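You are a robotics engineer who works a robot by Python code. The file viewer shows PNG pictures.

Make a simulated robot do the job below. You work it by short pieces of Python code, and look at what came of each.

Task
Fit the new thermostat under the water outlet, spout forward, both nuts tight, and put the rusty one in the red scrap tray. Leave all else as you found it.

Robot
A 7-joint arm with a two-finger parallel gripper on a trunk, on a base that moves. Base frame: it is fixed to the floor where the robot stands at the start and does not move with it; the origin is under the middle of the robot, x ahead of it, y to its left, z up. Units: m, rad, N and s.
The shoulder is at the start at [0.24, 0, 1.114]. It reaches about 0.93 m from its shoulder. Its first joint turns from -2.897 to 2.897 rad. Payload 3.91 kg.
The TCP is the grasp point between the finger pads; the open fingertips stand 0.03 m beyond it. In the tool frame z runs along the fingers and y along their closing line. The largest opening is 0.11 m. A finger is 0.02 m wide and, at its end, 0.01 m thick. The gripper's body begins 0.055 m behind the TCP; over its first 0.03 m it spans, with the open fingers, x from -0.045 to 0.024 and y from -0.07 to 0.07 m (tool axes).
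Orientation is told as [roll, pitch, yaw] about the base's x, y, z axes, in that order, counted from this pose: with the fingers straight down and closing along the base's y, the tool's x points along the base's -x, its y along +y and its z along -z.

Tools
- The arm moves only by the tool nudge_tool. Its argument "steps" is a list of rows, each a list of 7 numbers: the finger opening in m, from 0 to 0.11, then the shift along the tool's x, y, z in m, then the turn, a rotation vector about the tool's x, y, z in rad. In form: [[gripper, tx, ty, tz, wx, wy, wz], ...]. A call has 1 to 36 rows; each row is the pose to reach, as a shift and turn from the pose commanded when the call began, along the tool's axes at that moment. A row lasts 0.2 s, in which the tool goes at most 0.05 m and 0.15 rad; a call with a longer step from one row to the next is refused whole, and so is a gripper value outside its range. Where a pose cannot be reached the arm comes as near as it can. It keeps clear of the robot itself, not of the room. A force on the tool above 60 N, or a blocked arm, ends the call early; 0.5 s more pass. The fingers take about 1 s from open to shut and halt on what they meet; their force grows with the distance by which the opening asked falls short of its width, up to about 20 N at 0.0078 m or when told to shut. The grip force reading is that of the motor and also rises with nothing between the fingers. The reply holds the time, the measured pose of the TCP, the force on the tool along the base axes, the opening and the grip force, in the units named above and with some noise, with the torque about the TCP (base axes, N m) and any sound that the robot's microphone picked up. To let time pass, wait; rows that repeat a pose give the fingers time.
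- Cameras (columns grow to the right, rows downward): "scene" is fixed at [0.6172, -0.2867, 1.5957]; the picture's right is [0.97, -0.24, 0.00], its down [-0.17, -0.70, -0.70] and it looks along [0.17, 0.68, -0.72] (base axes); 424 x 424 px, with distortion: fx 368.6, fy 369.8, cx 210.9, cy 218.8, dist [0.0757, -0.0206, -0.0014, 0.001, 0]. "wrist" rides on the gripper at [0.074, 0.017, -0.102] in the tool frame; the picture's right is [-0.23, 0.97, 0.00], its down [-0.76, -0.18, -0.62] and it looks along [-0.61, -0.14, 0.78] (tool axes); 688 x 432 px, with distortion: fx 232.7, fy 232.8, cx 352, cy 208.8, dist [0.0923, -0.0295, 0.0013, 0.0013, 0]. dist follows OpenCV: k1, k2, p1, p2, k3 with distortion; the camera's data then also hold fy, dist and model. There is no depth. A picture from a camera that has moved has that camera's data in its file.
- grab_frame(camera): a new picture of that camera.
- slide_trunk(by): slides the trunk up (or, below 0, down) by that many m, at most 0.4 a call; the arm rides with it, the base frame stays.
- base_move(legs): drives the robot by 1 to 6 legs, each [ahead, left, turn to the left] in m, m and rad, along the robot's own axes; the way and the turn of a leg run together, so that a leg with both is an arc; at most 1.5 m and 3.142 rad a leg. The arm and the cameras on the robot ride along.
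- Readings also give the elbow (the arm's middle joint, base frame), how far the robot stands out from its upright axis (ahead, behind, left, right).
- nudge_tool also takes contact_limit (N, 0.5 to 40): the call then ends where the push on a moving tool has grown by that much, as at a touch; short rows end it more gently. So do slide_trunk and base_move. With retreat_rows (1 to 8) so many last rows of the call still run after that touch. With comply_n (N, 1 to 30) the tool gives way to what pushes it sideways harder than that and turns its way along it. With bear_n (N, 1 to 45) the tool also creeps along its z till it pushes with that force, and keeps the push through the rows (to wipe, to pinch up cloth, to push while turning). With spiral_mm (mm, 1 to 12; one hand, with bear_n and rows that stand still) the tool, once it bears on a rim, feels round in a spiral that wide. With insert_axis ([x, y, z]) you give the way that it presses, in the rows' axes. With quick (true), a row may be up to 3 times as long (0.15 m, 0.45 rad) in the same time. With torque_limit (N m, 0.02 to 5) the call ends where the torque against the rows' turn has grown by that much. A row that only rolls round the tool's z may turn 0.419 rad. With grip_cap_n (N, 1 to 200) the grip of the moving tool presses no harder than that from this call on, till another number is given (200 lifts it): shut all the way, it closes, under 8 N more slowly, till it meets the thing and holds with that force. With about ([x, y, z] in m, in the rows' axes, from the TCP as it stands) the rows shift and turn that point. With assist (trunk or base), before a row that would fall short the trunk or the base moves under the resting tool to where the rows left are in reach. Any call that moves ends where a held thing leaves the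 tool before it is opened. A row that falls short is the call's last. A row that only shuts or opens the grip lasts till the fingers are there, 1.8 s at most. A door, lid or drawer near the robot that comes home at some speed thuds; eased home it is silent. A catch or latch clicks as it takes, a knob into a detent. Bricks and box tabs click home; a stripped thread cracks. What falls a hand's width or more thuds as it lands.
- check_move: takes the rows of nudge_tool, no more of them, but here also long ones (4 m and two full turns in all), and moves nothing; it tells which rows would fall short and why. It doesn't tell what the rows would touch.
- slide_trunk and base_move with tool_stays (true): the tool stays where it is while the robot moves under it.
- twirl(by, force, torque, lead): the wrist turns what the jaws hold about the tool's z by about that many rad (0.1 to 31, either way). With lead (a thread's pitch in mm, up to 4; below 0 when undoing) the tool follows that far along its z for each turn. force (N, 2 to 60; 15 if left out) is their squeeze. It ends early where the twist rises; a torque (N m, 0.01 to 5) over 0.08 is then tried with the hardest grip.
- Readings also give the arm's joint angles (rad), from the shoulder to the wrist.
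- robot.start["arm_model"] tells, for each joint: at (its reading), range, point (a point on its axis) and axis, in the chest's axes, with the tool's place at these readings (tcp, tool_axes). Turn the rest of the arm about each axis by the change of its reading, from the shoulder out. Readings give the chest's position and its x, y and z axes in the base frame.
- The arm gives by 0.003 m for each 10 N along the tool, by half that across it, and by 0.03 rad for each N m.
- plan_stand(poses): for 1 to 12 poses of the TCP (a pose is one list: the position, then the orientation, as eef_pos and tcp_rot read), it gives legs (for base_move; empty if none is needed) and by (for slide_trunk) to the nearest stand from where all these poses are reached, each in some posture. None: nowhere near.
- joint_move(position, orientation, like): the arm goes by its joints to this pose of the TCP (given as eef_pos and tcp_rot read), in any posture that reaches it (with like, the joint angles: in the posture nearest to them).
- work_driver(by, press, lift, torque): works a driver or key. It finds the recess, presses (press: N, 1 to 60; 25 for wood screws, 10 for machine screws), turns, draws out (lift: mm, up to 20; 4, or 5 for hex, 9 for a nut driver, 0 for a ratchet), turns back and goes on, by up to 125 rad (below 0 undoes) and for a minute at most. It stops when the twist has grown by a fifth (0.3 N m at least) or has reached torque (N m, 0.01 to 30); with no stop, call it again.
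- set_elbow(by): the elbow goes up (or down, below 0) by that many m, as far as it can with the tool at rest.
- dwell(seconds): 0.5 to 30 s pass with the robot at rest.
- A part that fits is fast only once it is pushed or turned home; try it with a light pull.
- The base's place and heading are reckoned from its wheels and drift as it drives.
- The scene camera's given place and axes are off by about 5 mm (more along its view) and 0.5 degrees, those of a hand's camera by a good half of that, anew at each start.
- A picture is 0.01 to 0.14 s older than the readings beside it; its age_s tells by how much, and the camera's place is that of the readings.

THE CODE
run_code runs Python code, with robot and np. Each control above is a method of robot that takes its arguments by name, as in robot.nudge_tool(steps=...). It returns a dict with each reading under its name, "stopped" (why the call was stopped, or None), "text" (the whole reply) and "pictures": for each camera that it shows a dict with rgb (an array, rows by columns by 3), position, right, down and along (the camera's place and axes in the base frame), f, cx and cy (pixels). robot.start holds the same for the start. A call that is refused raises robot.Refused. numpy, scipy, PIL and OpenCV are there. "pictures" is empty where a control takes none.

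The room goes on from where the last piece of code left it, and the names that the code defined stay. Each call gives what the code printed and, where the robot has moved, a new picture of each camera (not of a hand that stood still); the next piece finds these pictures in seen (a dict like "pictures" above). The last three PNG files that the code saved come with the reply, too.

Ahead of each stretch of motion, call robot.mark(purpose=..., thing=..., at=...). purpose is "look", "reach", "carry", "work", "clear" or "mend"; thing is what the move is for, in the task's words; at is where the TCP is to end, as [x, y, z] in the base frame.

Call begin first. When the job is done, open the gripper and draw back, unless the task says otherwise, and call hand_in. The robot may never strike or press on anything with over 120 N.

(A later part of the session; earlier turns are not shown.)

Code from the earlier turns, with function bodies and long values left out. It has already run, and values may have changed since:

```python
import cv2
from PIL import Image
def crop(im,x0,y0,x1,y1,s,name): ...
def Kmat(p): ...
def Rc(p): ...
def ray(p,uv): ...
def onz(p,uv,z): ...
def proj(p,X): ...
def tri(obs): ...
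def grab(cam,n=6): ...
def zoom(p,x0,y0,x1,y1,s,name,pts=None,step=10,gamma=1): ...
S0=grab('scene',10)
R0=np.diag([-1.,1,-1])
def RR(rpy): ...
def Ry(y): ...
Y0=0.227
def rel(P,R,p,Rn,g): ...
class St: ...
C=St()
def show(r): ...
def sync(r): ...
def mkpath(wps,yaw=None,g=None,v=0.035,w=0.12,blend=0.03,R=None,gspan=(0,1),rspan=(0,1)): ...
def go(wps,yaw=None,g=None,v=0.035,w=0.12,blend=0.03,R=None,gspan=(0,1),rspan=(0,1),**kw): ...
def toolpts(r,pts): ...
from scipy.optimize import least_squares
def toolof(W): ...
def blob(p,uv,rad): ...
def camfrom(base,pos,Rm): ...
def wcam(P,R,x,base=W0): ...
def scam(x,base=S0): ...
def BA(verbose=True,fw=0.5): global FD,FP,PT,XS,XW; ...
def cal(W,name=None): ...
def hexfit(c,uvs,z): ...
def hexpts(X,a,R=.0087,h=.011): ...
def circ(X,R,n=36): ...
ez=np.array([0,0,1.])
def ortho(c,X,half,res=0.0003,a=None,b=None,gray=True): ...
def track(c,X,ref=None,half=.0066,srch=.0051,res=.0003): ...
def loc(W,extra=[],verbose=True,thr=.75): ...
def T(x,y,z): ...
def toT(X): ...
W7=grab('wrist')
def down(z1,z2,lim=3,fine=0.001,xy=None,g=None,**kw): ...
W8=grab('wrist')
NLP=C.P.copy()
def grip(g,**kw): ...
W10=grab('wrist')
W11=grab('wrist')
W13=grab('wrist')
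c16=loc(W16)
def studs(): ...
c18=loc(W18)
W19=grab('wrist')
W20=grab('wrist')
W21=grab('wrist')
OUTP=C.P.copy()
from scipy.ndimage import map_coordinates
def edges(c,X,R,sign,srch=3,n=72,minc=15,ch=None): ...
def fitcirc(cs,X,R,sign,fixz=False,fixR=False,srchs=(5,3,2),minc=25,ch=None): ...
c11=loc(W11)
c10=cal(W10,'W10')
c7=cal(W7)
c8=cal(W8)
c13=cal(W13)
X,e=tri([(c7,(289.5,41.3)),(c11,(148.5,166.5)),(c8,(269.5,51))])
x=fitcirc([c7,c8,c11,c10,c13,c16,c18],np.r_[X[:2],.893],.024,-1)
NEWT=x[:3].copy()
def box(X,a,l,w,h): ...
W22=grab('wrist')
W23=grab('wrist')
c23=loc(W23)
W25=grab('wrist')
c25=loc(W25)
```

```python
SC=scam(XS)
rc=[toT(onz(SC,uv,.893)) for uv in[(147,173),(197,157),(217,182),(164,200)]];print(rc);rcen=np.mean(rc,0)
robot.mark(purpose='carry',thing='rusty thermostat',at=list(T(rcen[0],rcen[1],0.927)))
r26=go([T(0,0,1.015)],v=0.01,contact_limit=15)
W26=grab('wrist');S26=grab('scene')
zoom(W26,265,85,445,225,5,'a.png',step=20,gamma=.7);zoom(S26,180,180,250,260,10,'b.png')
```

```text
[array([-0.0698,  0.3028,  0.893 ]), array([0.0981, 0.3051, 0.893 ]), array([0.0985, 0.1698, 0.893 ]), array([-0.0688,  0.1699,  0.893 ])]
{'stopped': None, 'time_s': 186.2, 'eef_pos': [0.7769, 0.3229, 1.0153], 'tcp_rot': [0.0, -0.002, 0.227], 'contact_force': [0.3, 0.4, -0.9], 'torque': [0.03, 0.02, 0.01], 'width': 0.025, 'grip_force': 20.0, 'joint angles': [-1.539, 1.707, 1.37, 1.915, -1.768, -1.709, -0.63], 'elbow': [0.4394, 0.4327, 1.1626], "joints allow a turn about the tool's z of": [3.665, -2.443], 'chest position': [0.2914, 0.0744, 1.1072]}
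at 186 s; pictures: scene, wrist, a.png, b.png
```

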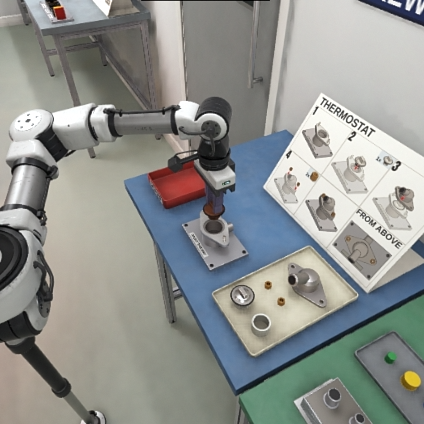

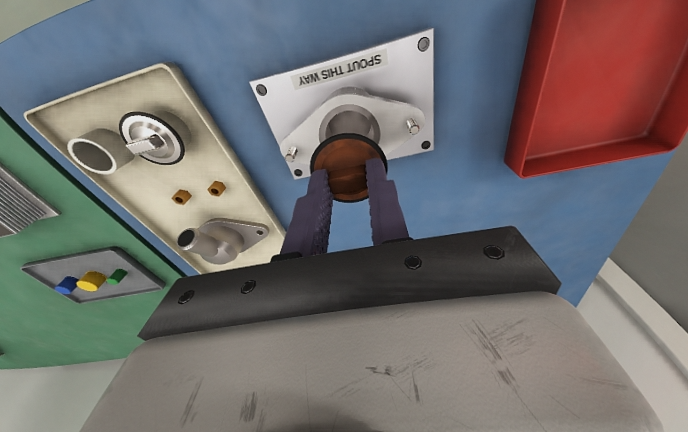

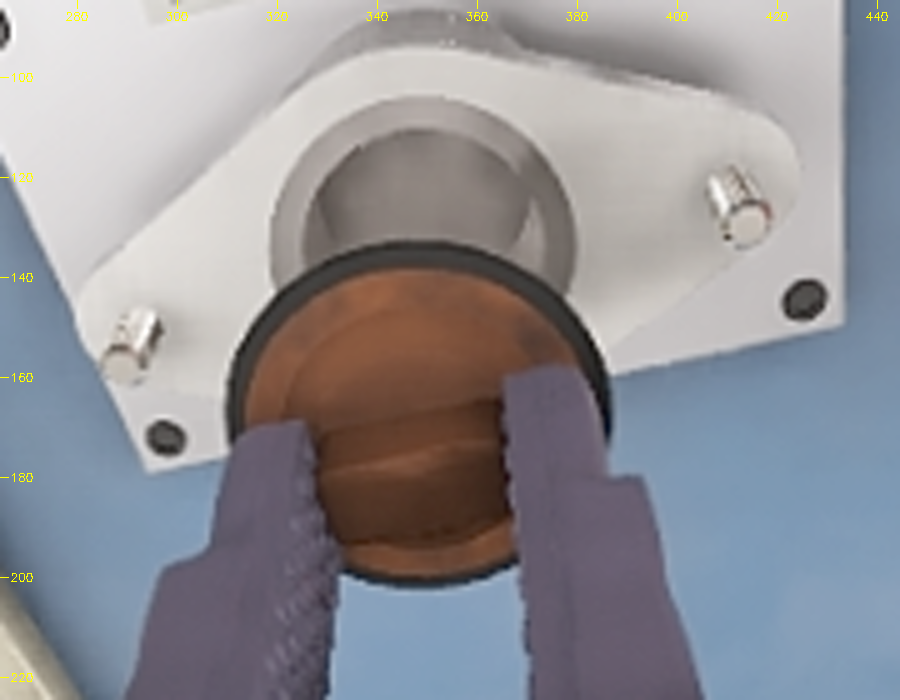

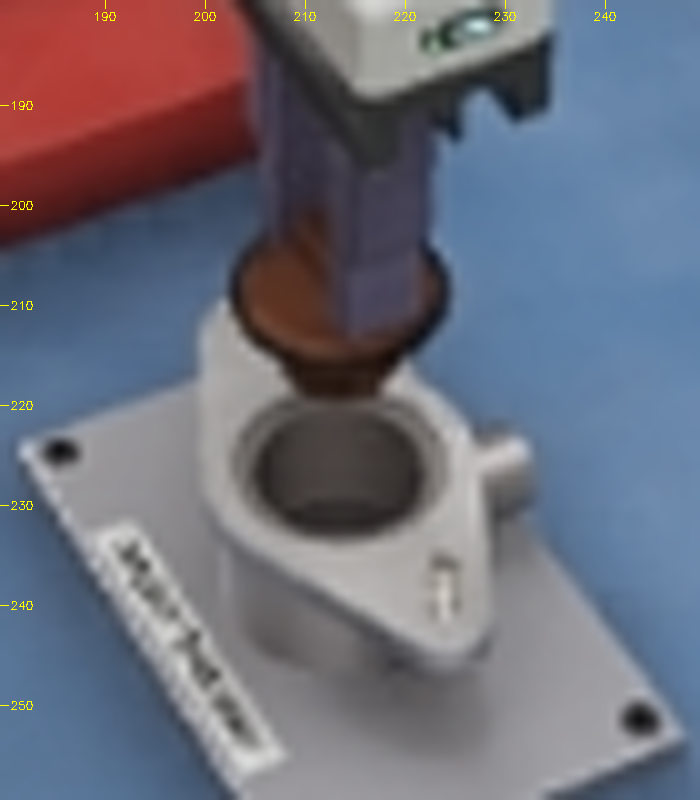

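```python
r27=go([T(0.012,0.235,1.015),T(0.012,0.235,0.945)],v=0.03,blend=0.06)
r28=down(0.932,0.912)
W28=grab('wrist');S28=grab('scene');zoom(S28,135,140,225,220,9,'b.png',gamma=.7)
```

```text
{'stopped': None, 'time_s': 189.9, 'eef_pos': [0.7361, 0.5552, 0.9447], 'tcp_rot': [0.0, -0.002, 0.229], 'contact_force': [-0.1, -0.1, -1.6], 'torque': [0.01, -0.01, 0.01], 'width': 0.025, 'grip_force': 19.7, 'joint angles': [-1.655, 1.585, 1.477, 1.419, -1.573, -1.665, 0.007], 'elbow': [0.3953, 0.4367, 1.1157], "joints allow a turn about the tool's z of": [2.967, -2.967], 'chest position': [0.2908, 0.0759, 1.1078]}
camread [0.737  0.5536 0.9266]
{'stopped': "stopped in row 12: the force on the tool changed by as much as was asked; the commanded pose now lies on the row's line, as far along as the tool got", 'time_s': 192.8, 'eef_pos': [0.7364, 0.5536, 0.9267], 'tcp_rot': [0.001, -0.002, 0.229], 'contact_force': [0.0, 0.4, 1.8], 'torque': [0.05, 0.02, -0.01], 'width': 0.025, 'grip_force': 20.7, 'joint angles': [-1.656, 1.58, 1.51, 1.424, -1.571, -1.63, 0.005], 'elbow': [0.3963, 0.4348, 1.1103], "joints allow a turn about the tool's z of": [2.967, -2.967], 'chest position': [0.2906, 0.0751, 1.1047], 'stopped in row 12': "the force on the tool changed by as much as was asked; the commanded pose now lies on the row's line, as far along as the tool got"}
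at 193 s; pictures: scene, wrist, b.png
```

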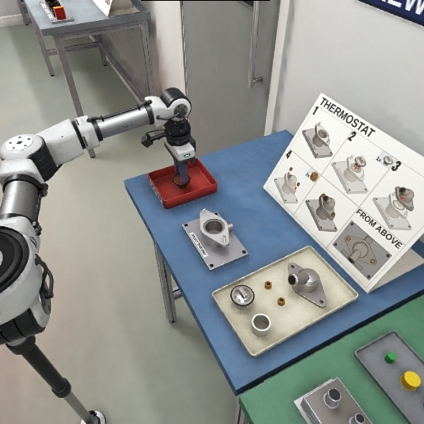

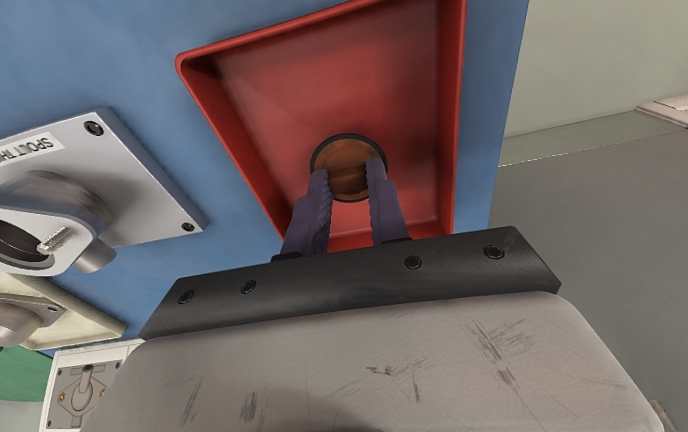

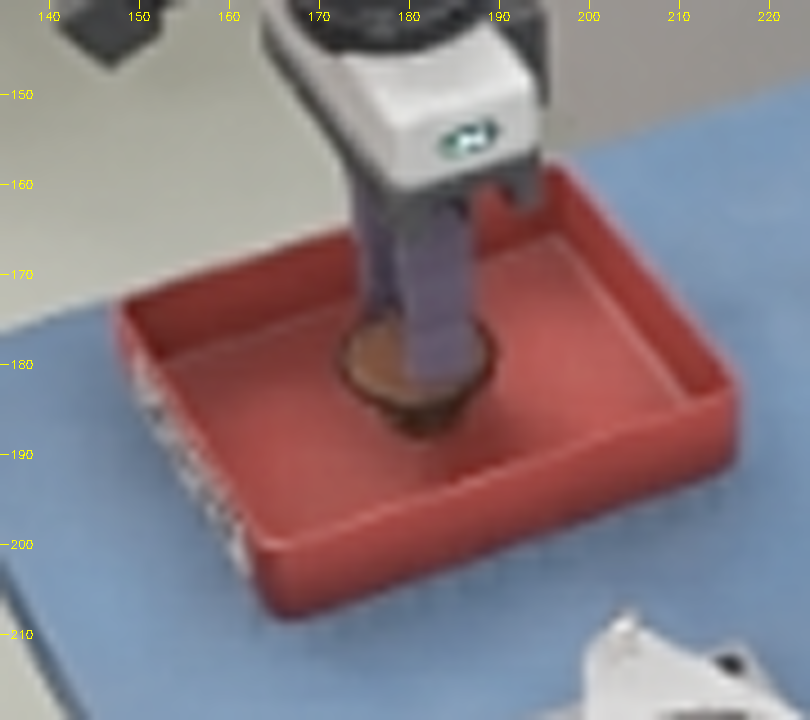

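```python
robot.mark(purpose='clear',thing='rusty thermostat',at=list(C.P))
grip(0.038)
robot.mark(purpose='reach',thing='new thermostat',at=[NEWT[0],NEWT[1],0.930])
r29=go([np.r_[C.P[:2],1.0],np.r_[NEWT[:2],1.0],np.r_[NEWT[:2],0.955]],yaw=Y0+0.038,v=0.042,blend=0.045)
W29=grab('wrist');c29=cal(W29)
x=fitcirc([c29],NEWT,.0238,-1,fixz=True);print(toolof(W29)[0],C.P)
zoom(W29,295,105,405,205,9,'a.png',pts=proj(c29,circ(x[:3],.0238,60)+box(x[:3]+[0,0,.0163],Y0+.038,.025,.01,.012)),gamma=1)
```

```text
{'stopped': None, 'time_s': 193.6, 'eef_pos': [0.7364, 0.5535, 0.9267], 'tcp_rot': [0.001, -0.002, 0.229], 'contact_force': [-0.4, 0.2, 0.9], 'mean force': [-0.13, -0.19, 0.16], 'torque': [0.01, -0.01, 0.0], 'width': 0.0381, 'grip_force': 0.0, 'joint angles': [-1.656, 1.58, 1.51, 1.424, -1.571, -1.63, 0.005], 'elbow': [0.3963, 0.4348, 1.1103], "joints allow a turn about the tool's z of": [2.967, -2.967], 'chest position': [0.2906, 0.0751, 1.1047]}
{'stopped': None, 'time_s': 198.3, 'eef_pos': [0.7943, 0.1292, 0.9558], 'tcp_rot': [0.003, 0.0, 0.266], 'contact_force': [0.0, -0.9, 0.1], 'torque': [0.01, -0.03, 0.0], 'width': 0.0381, 'grip_force': 0.1, 'joint angles': [-1.208, 1.695, 1.482, 2.135, -1.721, -1.581, -1.197], 'elbow': [0.5517, 0.3964, 1.1503], "joints allow a turn about the tool's z of": [4.189, -1.92], 'chest position': [0.2906, 0.0751, 1.1046]}
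circle [0.7939 0.128  0.8931 0.0237] T [-0.0286 -0.1926  0.8931] n [71] medres mm 0.06
[0.7941 0.1292 0.9544] [0.7932 0.1287 0.955 ]
at 198 s; pictures: scene, wrist, a.png
```

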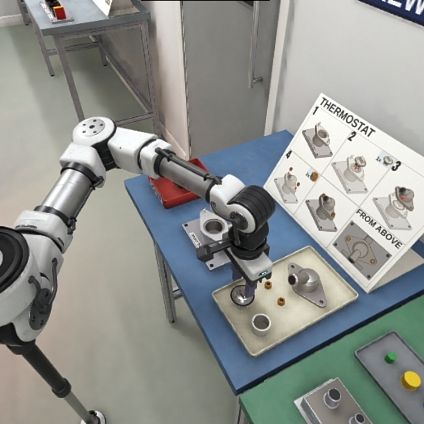

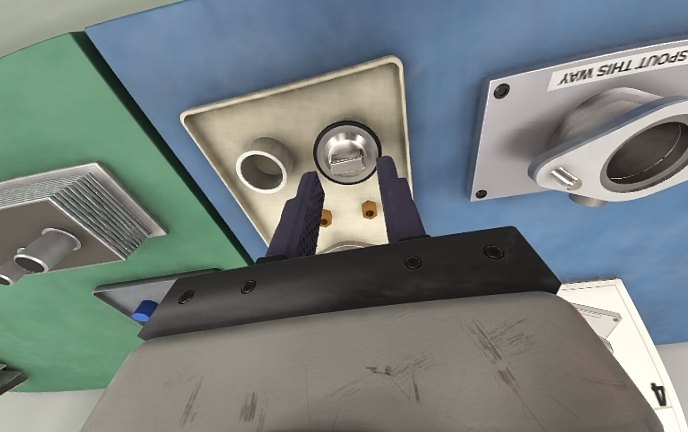

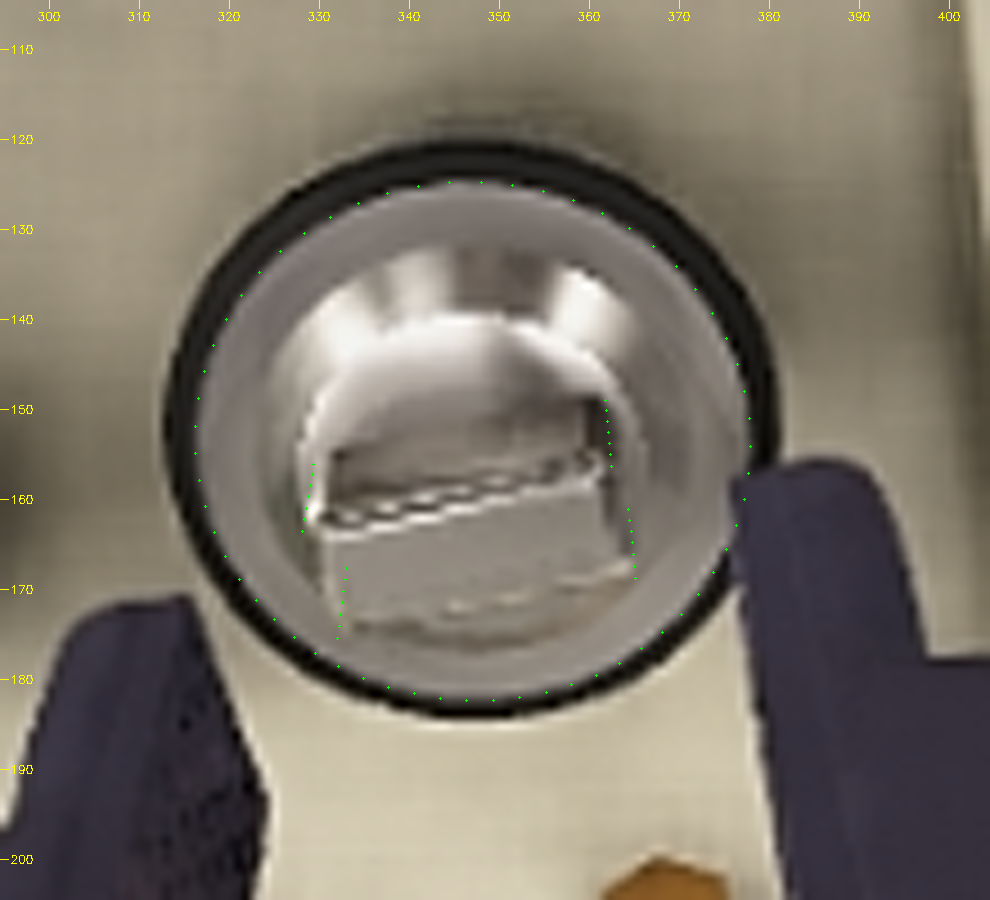

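```python
C.P=np.array([0.7941,0.1292,0.9548])
r30=go([[0.7939,0.1281,0.9303]],v=0.01,contact_limit=5)
r31=grip(0.0);W31=grab('wrist')
def inhand(W,R=.0239,z=.037,sign=-1,ch=None):
    c=wcam(np.zeros(3),R0,XW,W);x=fitcirc([c],np.array([0,0,-z]),R,sign,fixz=True,ch=ch,srchs=(2.5,2));return x
print('old',inhand(W25,ch=0));print('new',inhand(W31))
robot.mark(purpose='carry',thing='new thermostat',at=list(T(0,0,0.952)))
assert 0.022<r31['width']<0.027
r32=go([np.r_[C.P[:2],1.025],T(0,0,1.025),T(0,0,0.992)],yaw=Y0,v=0.03,blend=0.028,rspan=(0.35,0.9))
W32=grab('wrist');S32=grab('scene');c32=loc(W32);print('new',inhand(W32))
zoom(W32,265,85,445,225,5,'a.png',step=20,pts=proj(c32,circ(T(0,0,.9155),.0272,60)));zoom(S32,135,150,300,350,4.5,'b.png',step=20)
```

```text
{'stopped': None, 'time_s': 199.8, 'eef_pos': [0.7938, 0.1293, 0.9318], 'tcp_rot': [0.003, 0.0, 0.266], 'contact_force': [-0.1, 0.0, 0.9], 'torque': [-0.02, -0.02, -0.01], 'width': 0.0381, 'grip_force': 0.0, 'joint angles': [-1.204, 1.674, 1.538, 2.143, -1.674, -1.546, -1.204], 'elbow': [0.5503, 0.396, 1.1431], "joints allow a turn about the tool's z of": [4.189, -1.92], 'chest position': [0.2906, 0.0751, 1.1047]}
{'stopped': None, 'time_s': 200.6, 'eef_pos': [0.7937, 0.1293, 0.9318], 'tcp_rot': [0.003, 0.0, 0.266], 'contact_force': [0.3, 0.3, 0.5], 'mean force': [0.26, 0.14, 0.21], 'torque': [-0.02, -0.01, 0.01], 'width': 0.0253, 'grip_force': 20.0, 'joint angles': [-1.206, 1.674, 1.538, 2.143, -1.674, -1.546, -1.204], 'elbow': [0.5503, 0.396, 1.1431], "joints allow a turn about the tool's z of": [4.189, -1.92], 'chest position': [0.2906, 0.0751, 1.1047]}
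circle [-0.0002 -0.     -0.037   0.0239] T [-0.8311 -0.1387 -0.037 ] n [45] medres mm 0.07
old [-0.0002 -0.     -0.037   0.0239]
circle [-0.0004  0.0003 -0.037   0.0236] T [-0.8312 -0.1383 -0.037 ] n [49] medres mm 0.06
new [-0.0004  0.0003 -0.037   0.0236]
{'stopped': None, 'time_s': 204.4, 'eef_pos': [0.7775, 0.3227, 0.9916], 'tcp_rot': [0.001, -0.004, 0.23], 'contact_force': [1.1, -0.4, 0.1], 'torque': [0.0, 0.0, -0.02], 'width': 0.0252, 'grip_force': 20.3, 'joint angles': [-1.539, 1.665, 1.389, 1.932, -1.721, -1.705, -0.639], 'elbow': [0.4393, 0.4309, 1.143], "joints allow a turn about the tool's z of": [3.665, -2.443], 'chest position': [0.2911, 0.0748, 1.1036]}
loc n 7 cost 1.6 cam-read [0.7781 0.3221 0.9918] true [0.7778 0.3217 0.9925] d [-0.0003 -0.0004  0.0007  0.0003  0.0001 -0.0001] rpy [ 0.0024 -0.0035  0.2307]
circle [-0.0003  0.0003 -0.037   0.0236] T [-0.8312 -0.1384 -0.037 ] n [48] medres mm 0.06
new [-0.0003  0.0003 -0.037   0.0236]
at 204 s; pictures: scene, wrist, a.png, b.png
```

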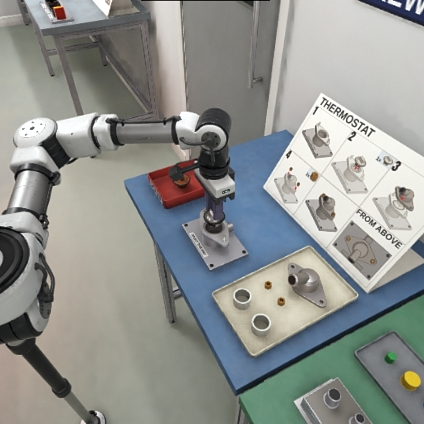

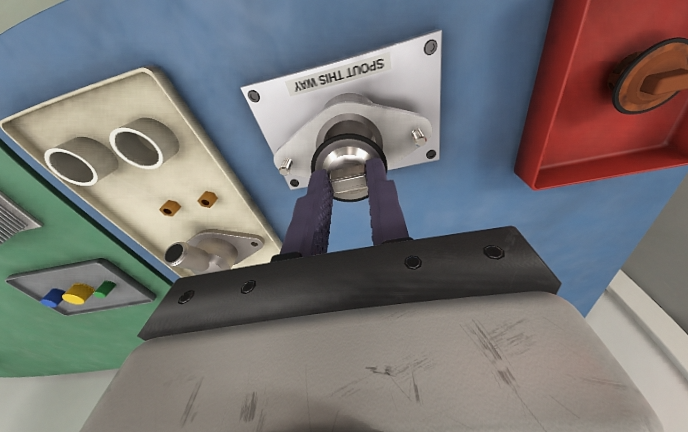

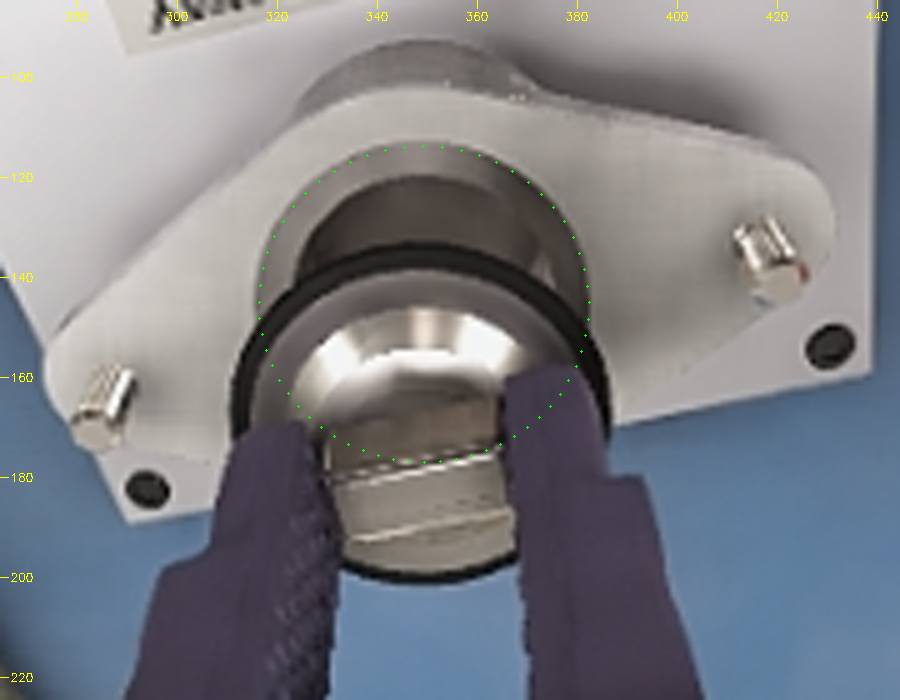

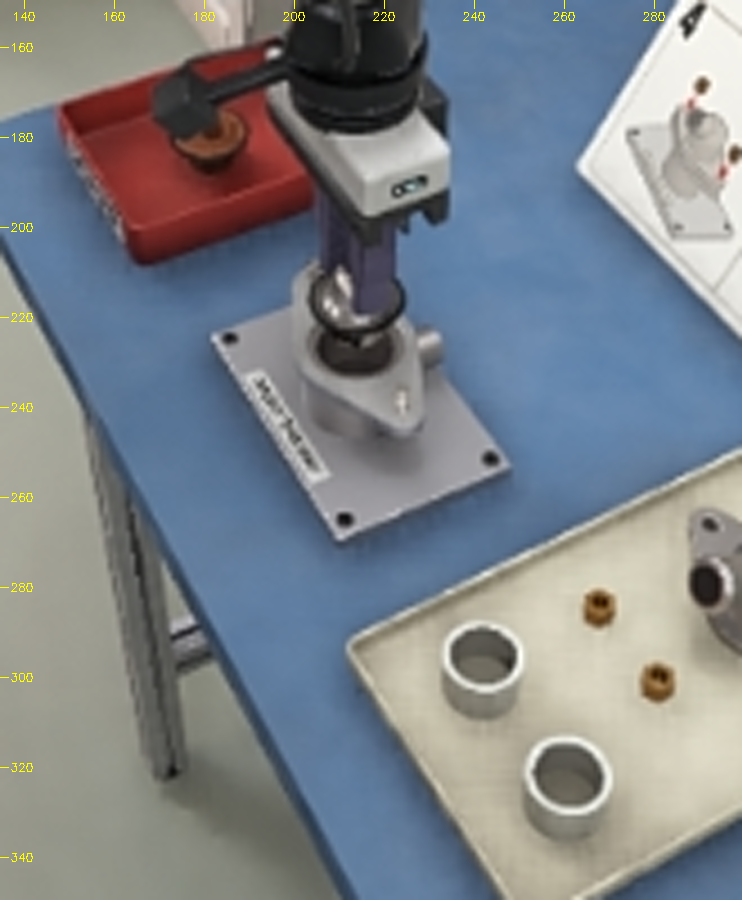

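```python
C.P=c32['P'].copy()
r33=down(0.959,0.947,xy=[0.7782,0.3221],lim=4)
W33=grab('wrist');c33=loc(W33);print(inhand(W33));fitcirc([c33],T(0,0,.9153),.0238,-1,fixz=True,srchs=(2.5,2))
zoom(W33,265,105,445,225,5.5,'a.png',pts=proj(c33,circ(T(0,0,.9153),.0238,60)),step=20)
```

```text
camread [0.7784 0.3236 0.9555]
{'stopped': "stopped in row 15: the force on the tool changed by as much as was asked; the commanded pose now lies on the row's line, as far along as the tool got", 'time_s': 207.8, 'eef_pos': [0.7789, 0.3231, 0.9555], 'tcp_rot': [0.001, -0.004, 0.23], 'contact_force': [-0.2, 0.1, 0.8], 'torque': [-0.02, 0.04, 0.01], 'width': 0.0252, 'grip_force': 20.4, 'joint angles': [-1.546, 1.618, 1.457, 1.953, -1.653, -1.656, -0.642], 'elbow': [0.4329, 0.4342, 1.1279], "joints allow a turn about the tool's z of": [3.665, -2.269], 'chest position': [0.2897, 0.0752, 1.1048], 'stopped in row 15': "the force on the tool changed by as much as was asked; the commanded pose now lies on the row's line, as far along as the tool got"}
loc n 7 cost 2.4 cam-read [0.7784 0.3236 0.9555] true [0.7775 0.3222 0.9548] d [-0.0009 -0.0014 -0.0007  0.0004  0.0001  0.0004] rpy [ 0.0011 -0.004   0.2298]
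circle [-0.0003  0.0003 -0.037   0.0236] T [-0.8312 -0.1383 -0.037 ] n [48] medres mm 0.06
[-0.0003  0.0003 -0.037   0.0236]
circle [0.7786 0.3224 0.9153 0.024 ] T [0.0003 0.0002 0.9153] n [47] medres mm 0.05
at 208 s; pictures: scene, wrist, a.png
```

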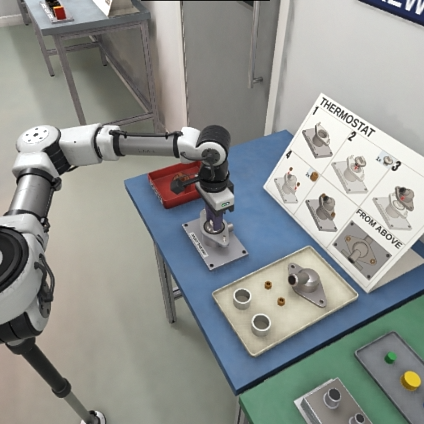

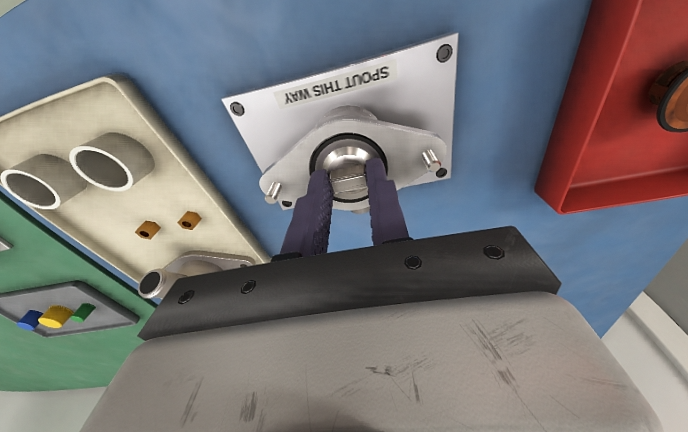

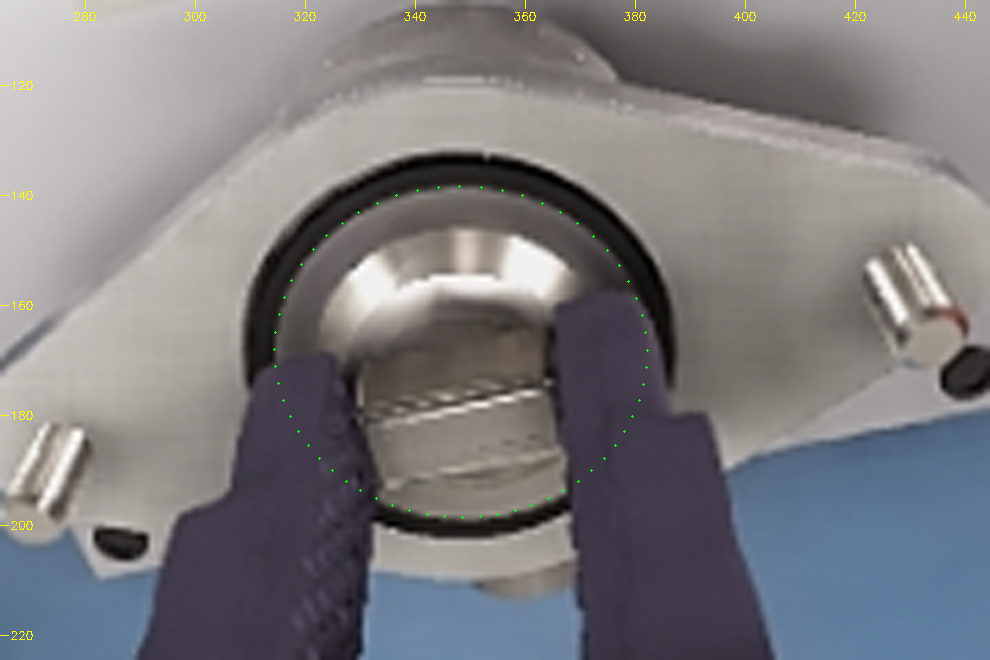

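```python
for c in (c23,c25,c33): fitcirc([c],T(0,0,.9153),.0272,1,fixz=True,srchs=(2,1.6),minc=70)
for W in (W26,W28,W31,W32): fitcirc([wcam(np.zeros(3),R0,XW,W)],np.array([0,0,-.037]),.0265,1,fixz=True,srchs=(2,1.6),minc=30)
print(toolof(W31)[0])
ims=[ortho(c,T(0,0,.9153),.035,.00014,gray=False) for c in(c25,c33)]
Image.fromarray((255*(np.hstack(ims)/255.)**.55).astype(np.uint8)).save('a.png')
```

```text
circle [0.7782 0.3219 0.9153 0.0275] T [-0.0002 -0.0002  0.9153] n [64] medres mm 0.06
circle [0.7782 0.322  0.9153 0.0276] T [-0.0002 -0.0001  0.9153] n [48] medres mm 0.05
circle [0.7783 0.322  0.9153 0.0276] T [-0.0001 -0.0002  0.9153] n [47] medres mm 0.06
circle [-0.0007  0.0001 -0.037   0.0269] T [-0.8316 -0.1385 -0.037 ] n [54] medres mm 0.08
circle [-0.0007 -0.     -0.037   0.0269] T [-0.8316 -0.1386 -0.037 ] n [28] medres mm 0.05
circle [-0.0009  0.0004 -0.037   0.0264] T [-0.8316 -0.1381 -0.037 ] n [53] medres mm 0.07
circle [-0.0008  0.0004 -0.037   0.0265] T [-0.8316 -0.1381 -0.037 ] n [46] medres mm 0.07
[0.7934 0.1288 0.9318]
at 208 s; pictures: a.png
```

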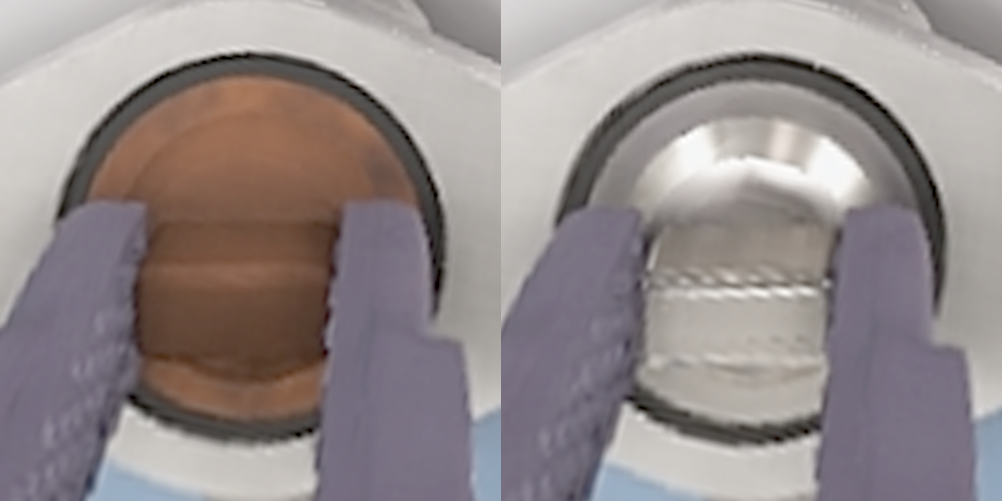

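```python
robot.mark(purpose='clear',thing='new thermostat',at=list(C.P))
grip(0.038);W34=grab('wrist');c34=loc(W34);fitcirc([c34],T(0,0,.9153),.0238,-1,fixz=True,srchs=(2.5,2))
C.R=RR([0.001,-0.002,0.229]);C.P=np.array([0.778,0.3224,0.955])
robot.mark(purpose='reach',thing='water outlet',at=list(OUTP))
r35=go([np.r_[C.P[:2],1.01],np.r_[OUTP[:2],1.01],np.r_[OUTP[:2],0.94]],yaw=0.222,g=0.066,gspan=(0.1,1),v=0.035)
W35=grab('wrist');S35=grab('scene');c35=cal(W35);print(toolof(W35)[0],C.P)
c22=cal(W22);print(toolof(W22)[0],toolof(W21)[0])
hl=[onz(c22,u,.8688) for u in[(430,156.7),(274.6,188.9)]];print(hl,np.mean(hl,0))
zoom(W35,255,70,445,220,5,'a.png',pts=proj(c35,circ(hl[0],.005,20)+circ(hl[1],.005,20)),step=20);zoom(S35,185,200,245,260,12,'b.png')
```

```text
{'stopped': None, 'time_s': 208.7, 'eef_pos': [0.7789, 0.3232, 0.9555], 'tcp_rot': [0.001, -0.004, 0.23], 'contact_force': [0.0, 0.4, -0.6], 'mean force': [-0.16, 0.2, 0.14], 'torque': [-0.01, -0.01, -0.01], 'width': 0.0384, 'grip_force': 0.0, 'joint angles': [-1.546, 1.618, 1.457, 1.953, -1.653, -1.656, -0.642], 'elbow': [0.4325, 0.4354, 1.125], "joints allow a turn about the tool's z of": [3.665, -2.269], 'chest position': [0.2897, 0.0752, 1.1048]}
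loc n 7 cost 2.2 cam-read [0.7784 0.3236 0.9555] true [0.7775 0.3222 0.9548] d [-0.0009 -0.0014 -0.0007  0.0003  0.0001  0.0004] rpy [ 0.0012 -0.004   0.2299]
circle [0.7786 0.3224 0.9153 0.024 ] T [0.0002 0.0002 0.9153] n [54] medres mm 0.05
{'stopped': None, 'time_s': 212.7, 'eef_pos': [0.9555, 0.1363, 0.9404], 'tcp_rot': [-0.004, 0.004, 0.221], 'contact_force': [-0.5, -0.8, 0.0], 'torque': [0.02, 0.01, -0.02], 'width': 0.066, 'grip_force': 0.0, 'joint angles': [-0.874, 1.639, 1.541, 1.527, -1.644, -1.602, -0.876], 'elbow': [0.6508, 0.3295, 1.1349], "joints allow a turn about the tool's z of": [3.84, -2.094], 'chest position': [0.2898, 0.0752, 1.1053]}
[0.9535 0.1357 0.9396] [0.9548 0.1361 0.94  ]
[0.9549 0.1356 0.9037] [0.9548 0.1356 0.9037]
[array([0.9432, 0.1889, 0.8688]), array([0.967 , 0.0824, 0.8688])] [0.9551 0.1357 0.8688]
at 213 s; pictures: scene, wrist, a.png, b.png
```

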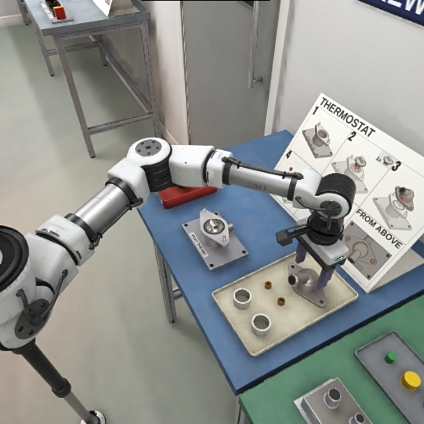

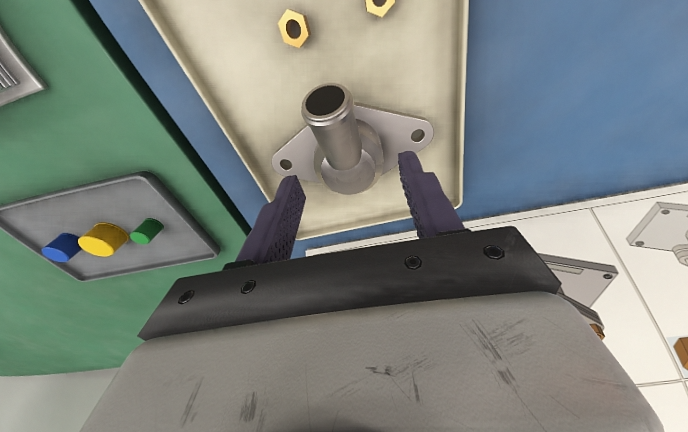

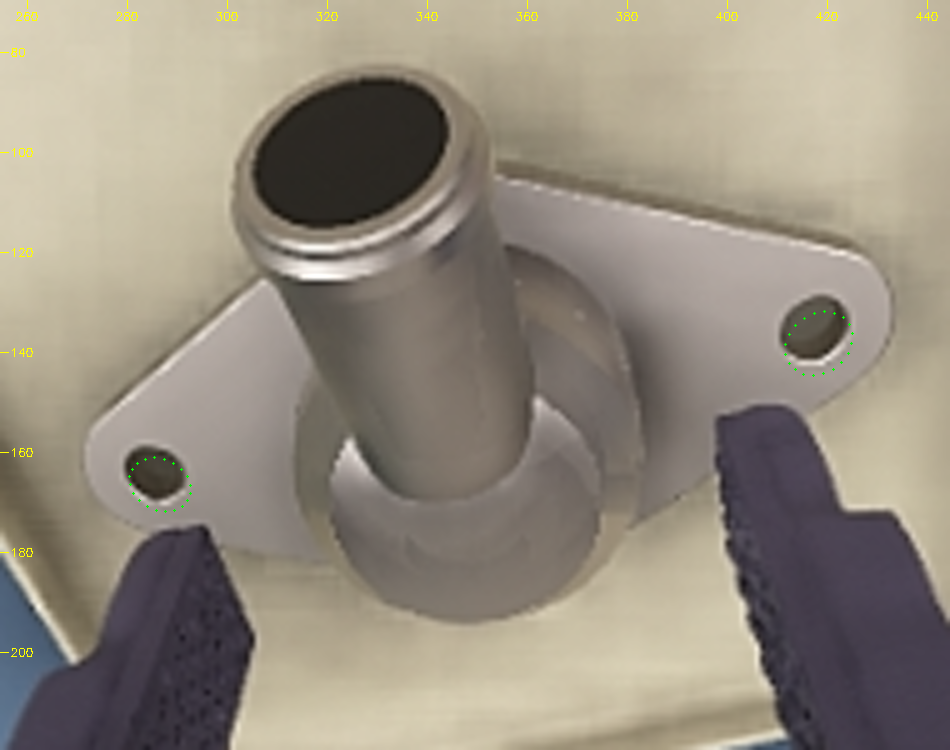

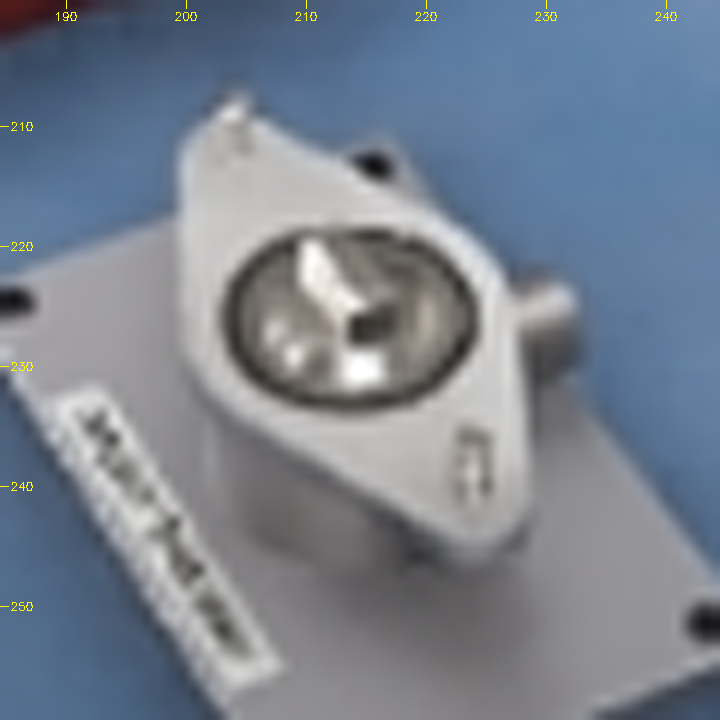

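```python
hl=[onz(c35,u,.8688) for u in[(417.7,135.7),(286,164.8)]];m=np.mean(hl,0);d=hl[0]-hl[1];ya=np.arctan2(-d[0],d[1]);print(m,ya,np.linalg.norm(d))
C.P=toolof(W35)[0];C.R=RR([-0.002,0.002,0.2215])
r36=go([np.r_[m[:2],0.9037]],yaw=ya,v=0.012)
r37=grip(0.0);W37=grab('wrist')
assert 0.049<r37['width']<0.054
C.P=(np.array(r37['eef_pos'])+toolof(W37)[0]+OUTP)/3
robot.mark(purpose='carry',thing='water outlet',at=list(T(0,0,0.958)))
r38=go([np.r_[C.P[:2],1.02],T(0,0,1.02),T(0,0,0.985)],yaw=0.221,v=0.03,blend=0.035)
W38=grab('wrist');c38=loc(W38)
zoom(W38,245,70,465,240,4.5,'a.png',pts=proj(c38,studs()),step=20)
a=np.hstack([cv2.resize(W['rgb'][y:y+30,x:x+30],None,fx=14,fy=14,interpolation=cv2.INTER_CUBIC) for W in(W20,) for x,y in[(260,174),(415,142)]])
b=np.hstack([cv2.resize(W['rgb'][y:y+30,x:x+30],None,fx=14,fy=14,interpolation=cv2.INTER_CUBIC) for W in(W38,) for x,y in[(260,174),(415,142)]])
Image.fromarray(np.vstack([a,b])).save('b.png')
```

```text
[0.9533 0.1352 0.8688] 0.2248354662823482 0.10861351428898114
{'stopped': None, 'time_s': 214.2, 'eef_pos': [0.9549, 0.1364, 0.9041], 'tcp_rot': [0.001, 0.002, 0.223], 'contact_force': [0.9, 0.7, -0.1], 'torque': [-0.01, 0.01, 0.01], 'width': 0.066, 'grip_force': 0.0, 'joint angles': [-0.874, 1.587, 1.578, 1.534, -1.588, -1.566, -0.883], 'elbow': [0.6506, 0.3286, 1.1104], "joints allow a turn about the tool's z of": [3.84, -2.094], 'chest position': [0.2897, 0.0752, 1.1053]}
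{'stopped': None, 'time_s': 215.4, 'eef_pos': [0.9549, 0.1361, 0.9043], 'tcp_rot': [0.003, 0.0, 0.223], 'contact_force': [-0.1, 0.3, -0.1], 'mean force': [-0.26, -0.02, 0.33], 'torque': [0.0, -0.06, -0.04], 'width': 0.0516, 'grip_force': 20.7, 'joint angles': [-0.873, 1.587, 1.585, 1.536, -1.587, -1.559, -0.885], 'elbow': [0.6468, 0.3303, 1.1147], "joints allow a turn about the tool's z of": [3.84, -2.094], 'chest position': [0.2913, 0.0754, 1.1091]}
{'stopped': None, 'time_s': 220.4, 'eef_pos': [0.7776, 0.3224, 0.9852], 'tcp_rot': [0.003, 0.0, 0.223], 'contact_force': [0.7, -0.3, -2.9], 'torque': [0.03, 0.02, -0.01], 'width': 0.0516, 'grip_force': 19.8, 'joint angles': [-1.539, 1.648, 1.403, 1.939, -1.702, -1.702, -0.637], 'elbow': [0.4374, 0.4313, 1.1384], "joints allow a turn about the tool's z of": [3.491, -2.443], 'chest position': [0.2902, 0.0757, 1.1047]}
loc n 7 cost 2.1 cam-read [0.7773 0.3212 0.984 ] true [0.7774 0.3212 0.9841] d [0.     0.     0.0001 0.0003 0.0001 0.0004] rpy [0.0029 0.0019 0.2226]
at 220 s; pictures: scene, wrist, a.png, b.png
```

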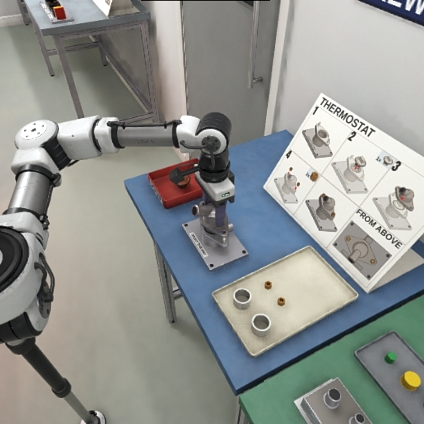

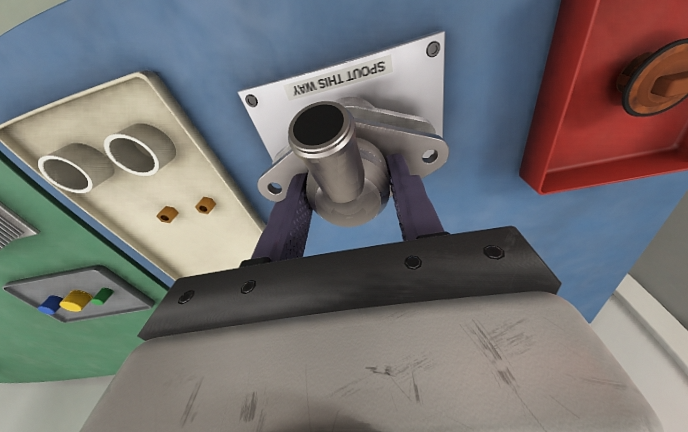

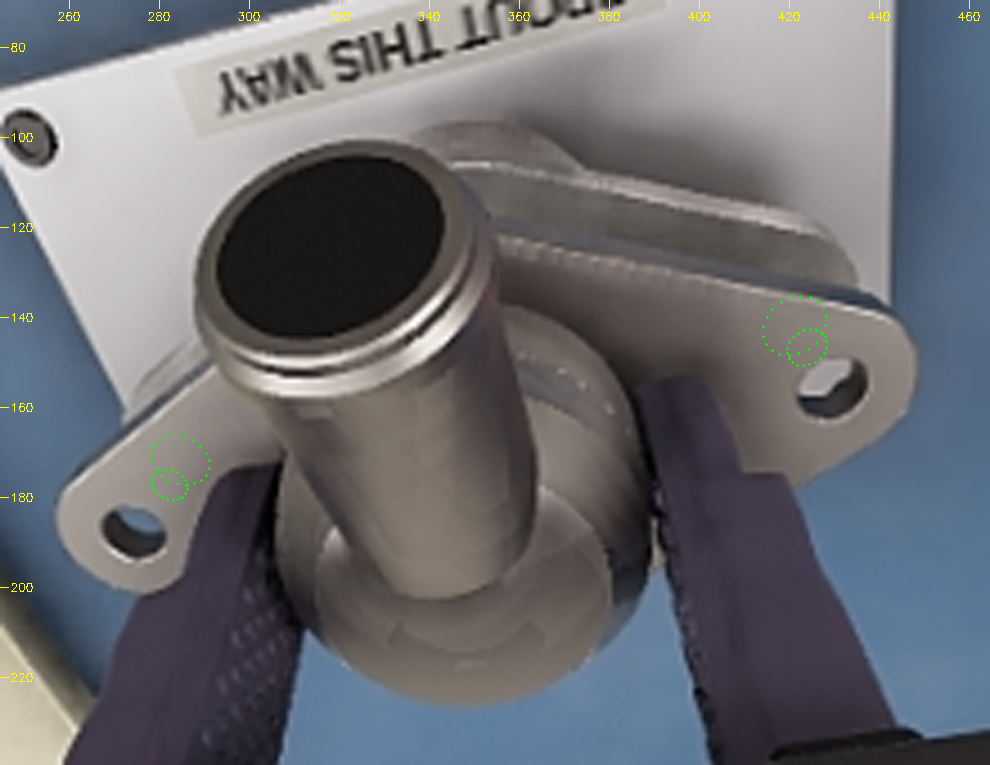

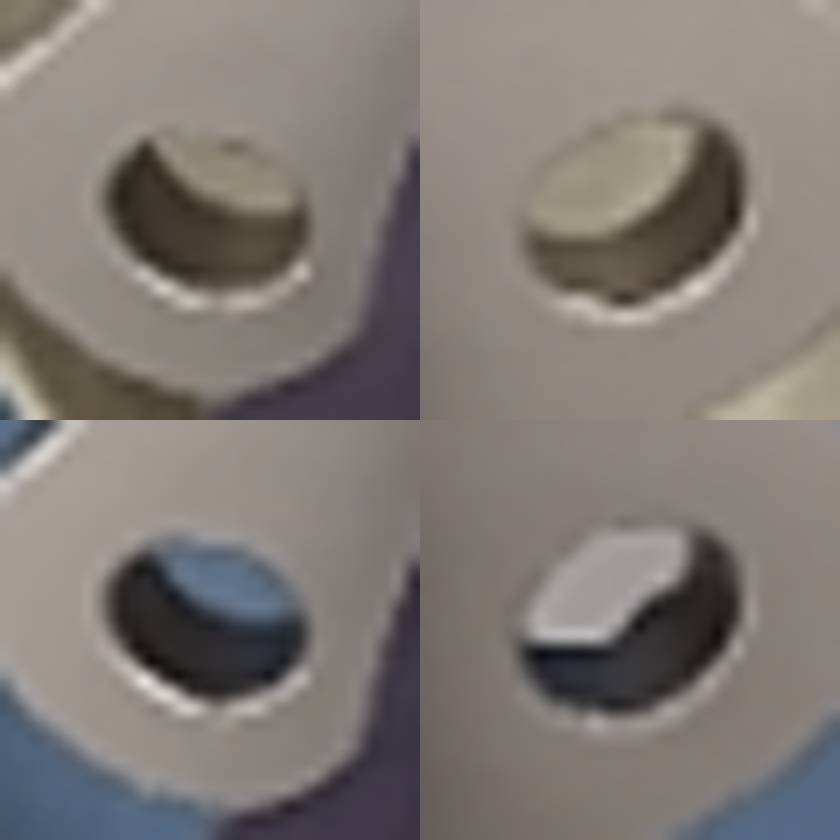

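```python
C.P=c38['P'].copy()
r39=down(0.977,0.952,xy=[0.7786,0.3222],lim=6,fine=0.0015)
W39=grab('wrist');c39=loc(W39)
zoom(W39,245,70,465,240,4.5,'a.png',step=20)
```

```text
camread [0.7783 0.323  0.9583]
{'stopped': "stopped in row 19: the force on the tool changed by as much as was asked; the commanded pose now lies on the row's line, as far along as the tool got", 'time_s': 224.7, 'eef_pos': [0.779, 0.3234, 0.9583], 'tcp_rot': [0.003, 0.0, 0.223], 'contact_force': [-0.4, -0.9, 1.2], 'torque': [-0.16, -0.03, 0.05], 'width': 0.0516, 'grip_force': 20.5, 'joint angles': [-1.539, 1.607, 1.443, 1.946, -1.649, -1.677, -0.635], 'elbow': [0.4365, 0.4362, 1.1215], "joints allow a turn about the tool's z of": [3.491, -2.269], 'chest position': [0.2901, 0.0757, 1.1047], 'stopped in row 19': "the force on the tool changed by as much as was asked; the commanded pose now lies on the row's line, as far along as the tool got"}
loc n 7 cost 1.9 cam-read [0.7783 0.323  0.9583] true [0.779  0.3226 0.9582] d [ 0.0007 -0.0004 -0.0001  0.0003  0.0001  0.0008] rpy [0.0039 0.0004 0.2226]
at 225 s; pictures: scene, wrist, a.png
```

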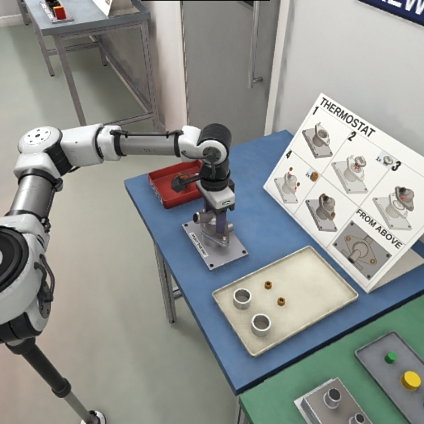

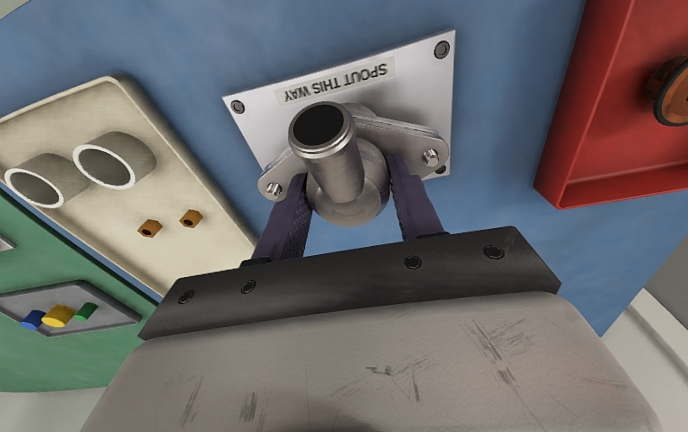

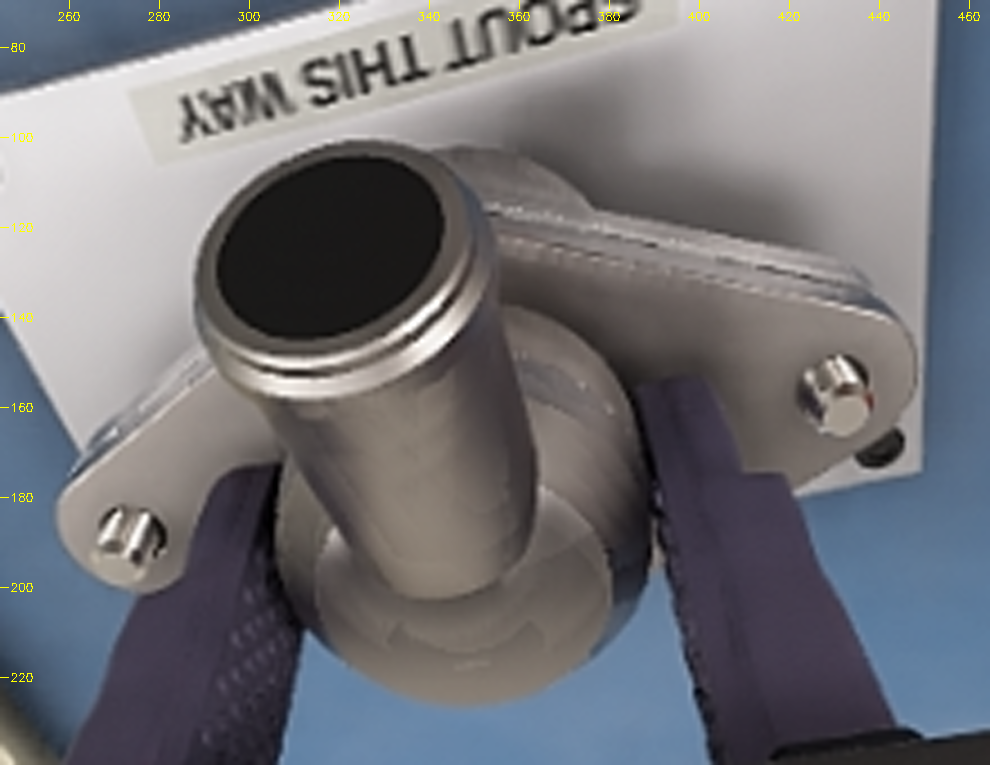

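```python
robot.mark(purpose='clear',thing='water outlet',at=list(C.P))
grip(0.064);W40=grab('wrist')
C.P=c39['P'].copy();C.R=RR([0.002,0,0.2226])
robot.mark(purpose='reach',thing='left nut',at=list(NLP))
r41=go([np.r_[C.P[:2],1.025],np.r_[NLP[:2],1.025],np.r_[NLP[:2],0.918]],yaw=Y0,g=0.026,gspan=(0.3,1),v=0.035)
W41=grab('wrist');S41=grab('scene');c41=cal(W41);print(toolof(W41)[0],C.P)
zoom(W41,310,135,390,205,12,'a.png',pts=proj(c41,hexpts(np.r_[NLP[:2],.874],Y0)+circ(np.r_[NLP[:2],.874],.0043)),gamma=.8,step=5)
Image.fromarray(np.hstack([cv2.resize(s['rgb'][195:260,180:245],None,fx=8,fy=8,interpolation=cv2.INTER_CUBIC) for s in(S0,S41)])).save('b.png')
```

```text
{'stopped': None, 'time_s': 225.4, 'eef_pos': [0.779, 0.3234, 0.9583], 'tcp_rot': [0.003, 0.0, 0.223], 'contact_force': [-0.6, -0.6, 0.1], 'mean force': [0.03, -0.12, -0.02], 'torque': [0.02, 0.0, 0.04], 'width': 0.0638, 'grip_force': 0.1, 'joint angles': [-1.539, 1.607, 1.443, 1.946, -1.649, -1.677, -0.635], 'elbow': [0.4365, 0.4362, 1.1215], "joints allow a turn about the tool's z of": [3.491, -2.269], 'chest position': [0.2901, 0.0757, 1.1047]}
{'stopped': None, 'time_s': 229.3, 'eef_pos': [0.866, 0.1537, 0.9187], 'tcp_rot': [0.003, -0.002, 0.223], 'contact_force': [0.1, 0.9, 0.7], 'torque': [0.01, 0.01, 0.0], 'width': 0.0255, 'grip_force': 0.1, 'joint angles': [-1.101, 1.62, 1.557, 1.878, -1.618, -1.571, -1.0], 'elbow': [0.5836, 0.3827, 1.1212], "joints allow a turn about the tool's z of": [4.014, -1.92], 'chest position': [0.2905, 0.0762, 1.1043]}
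[0.8678 0.1541 0.9187] [0.867  0.1533 0.918 ]
at 229 s; pictures: scene, wrist, a.png, b.png
```

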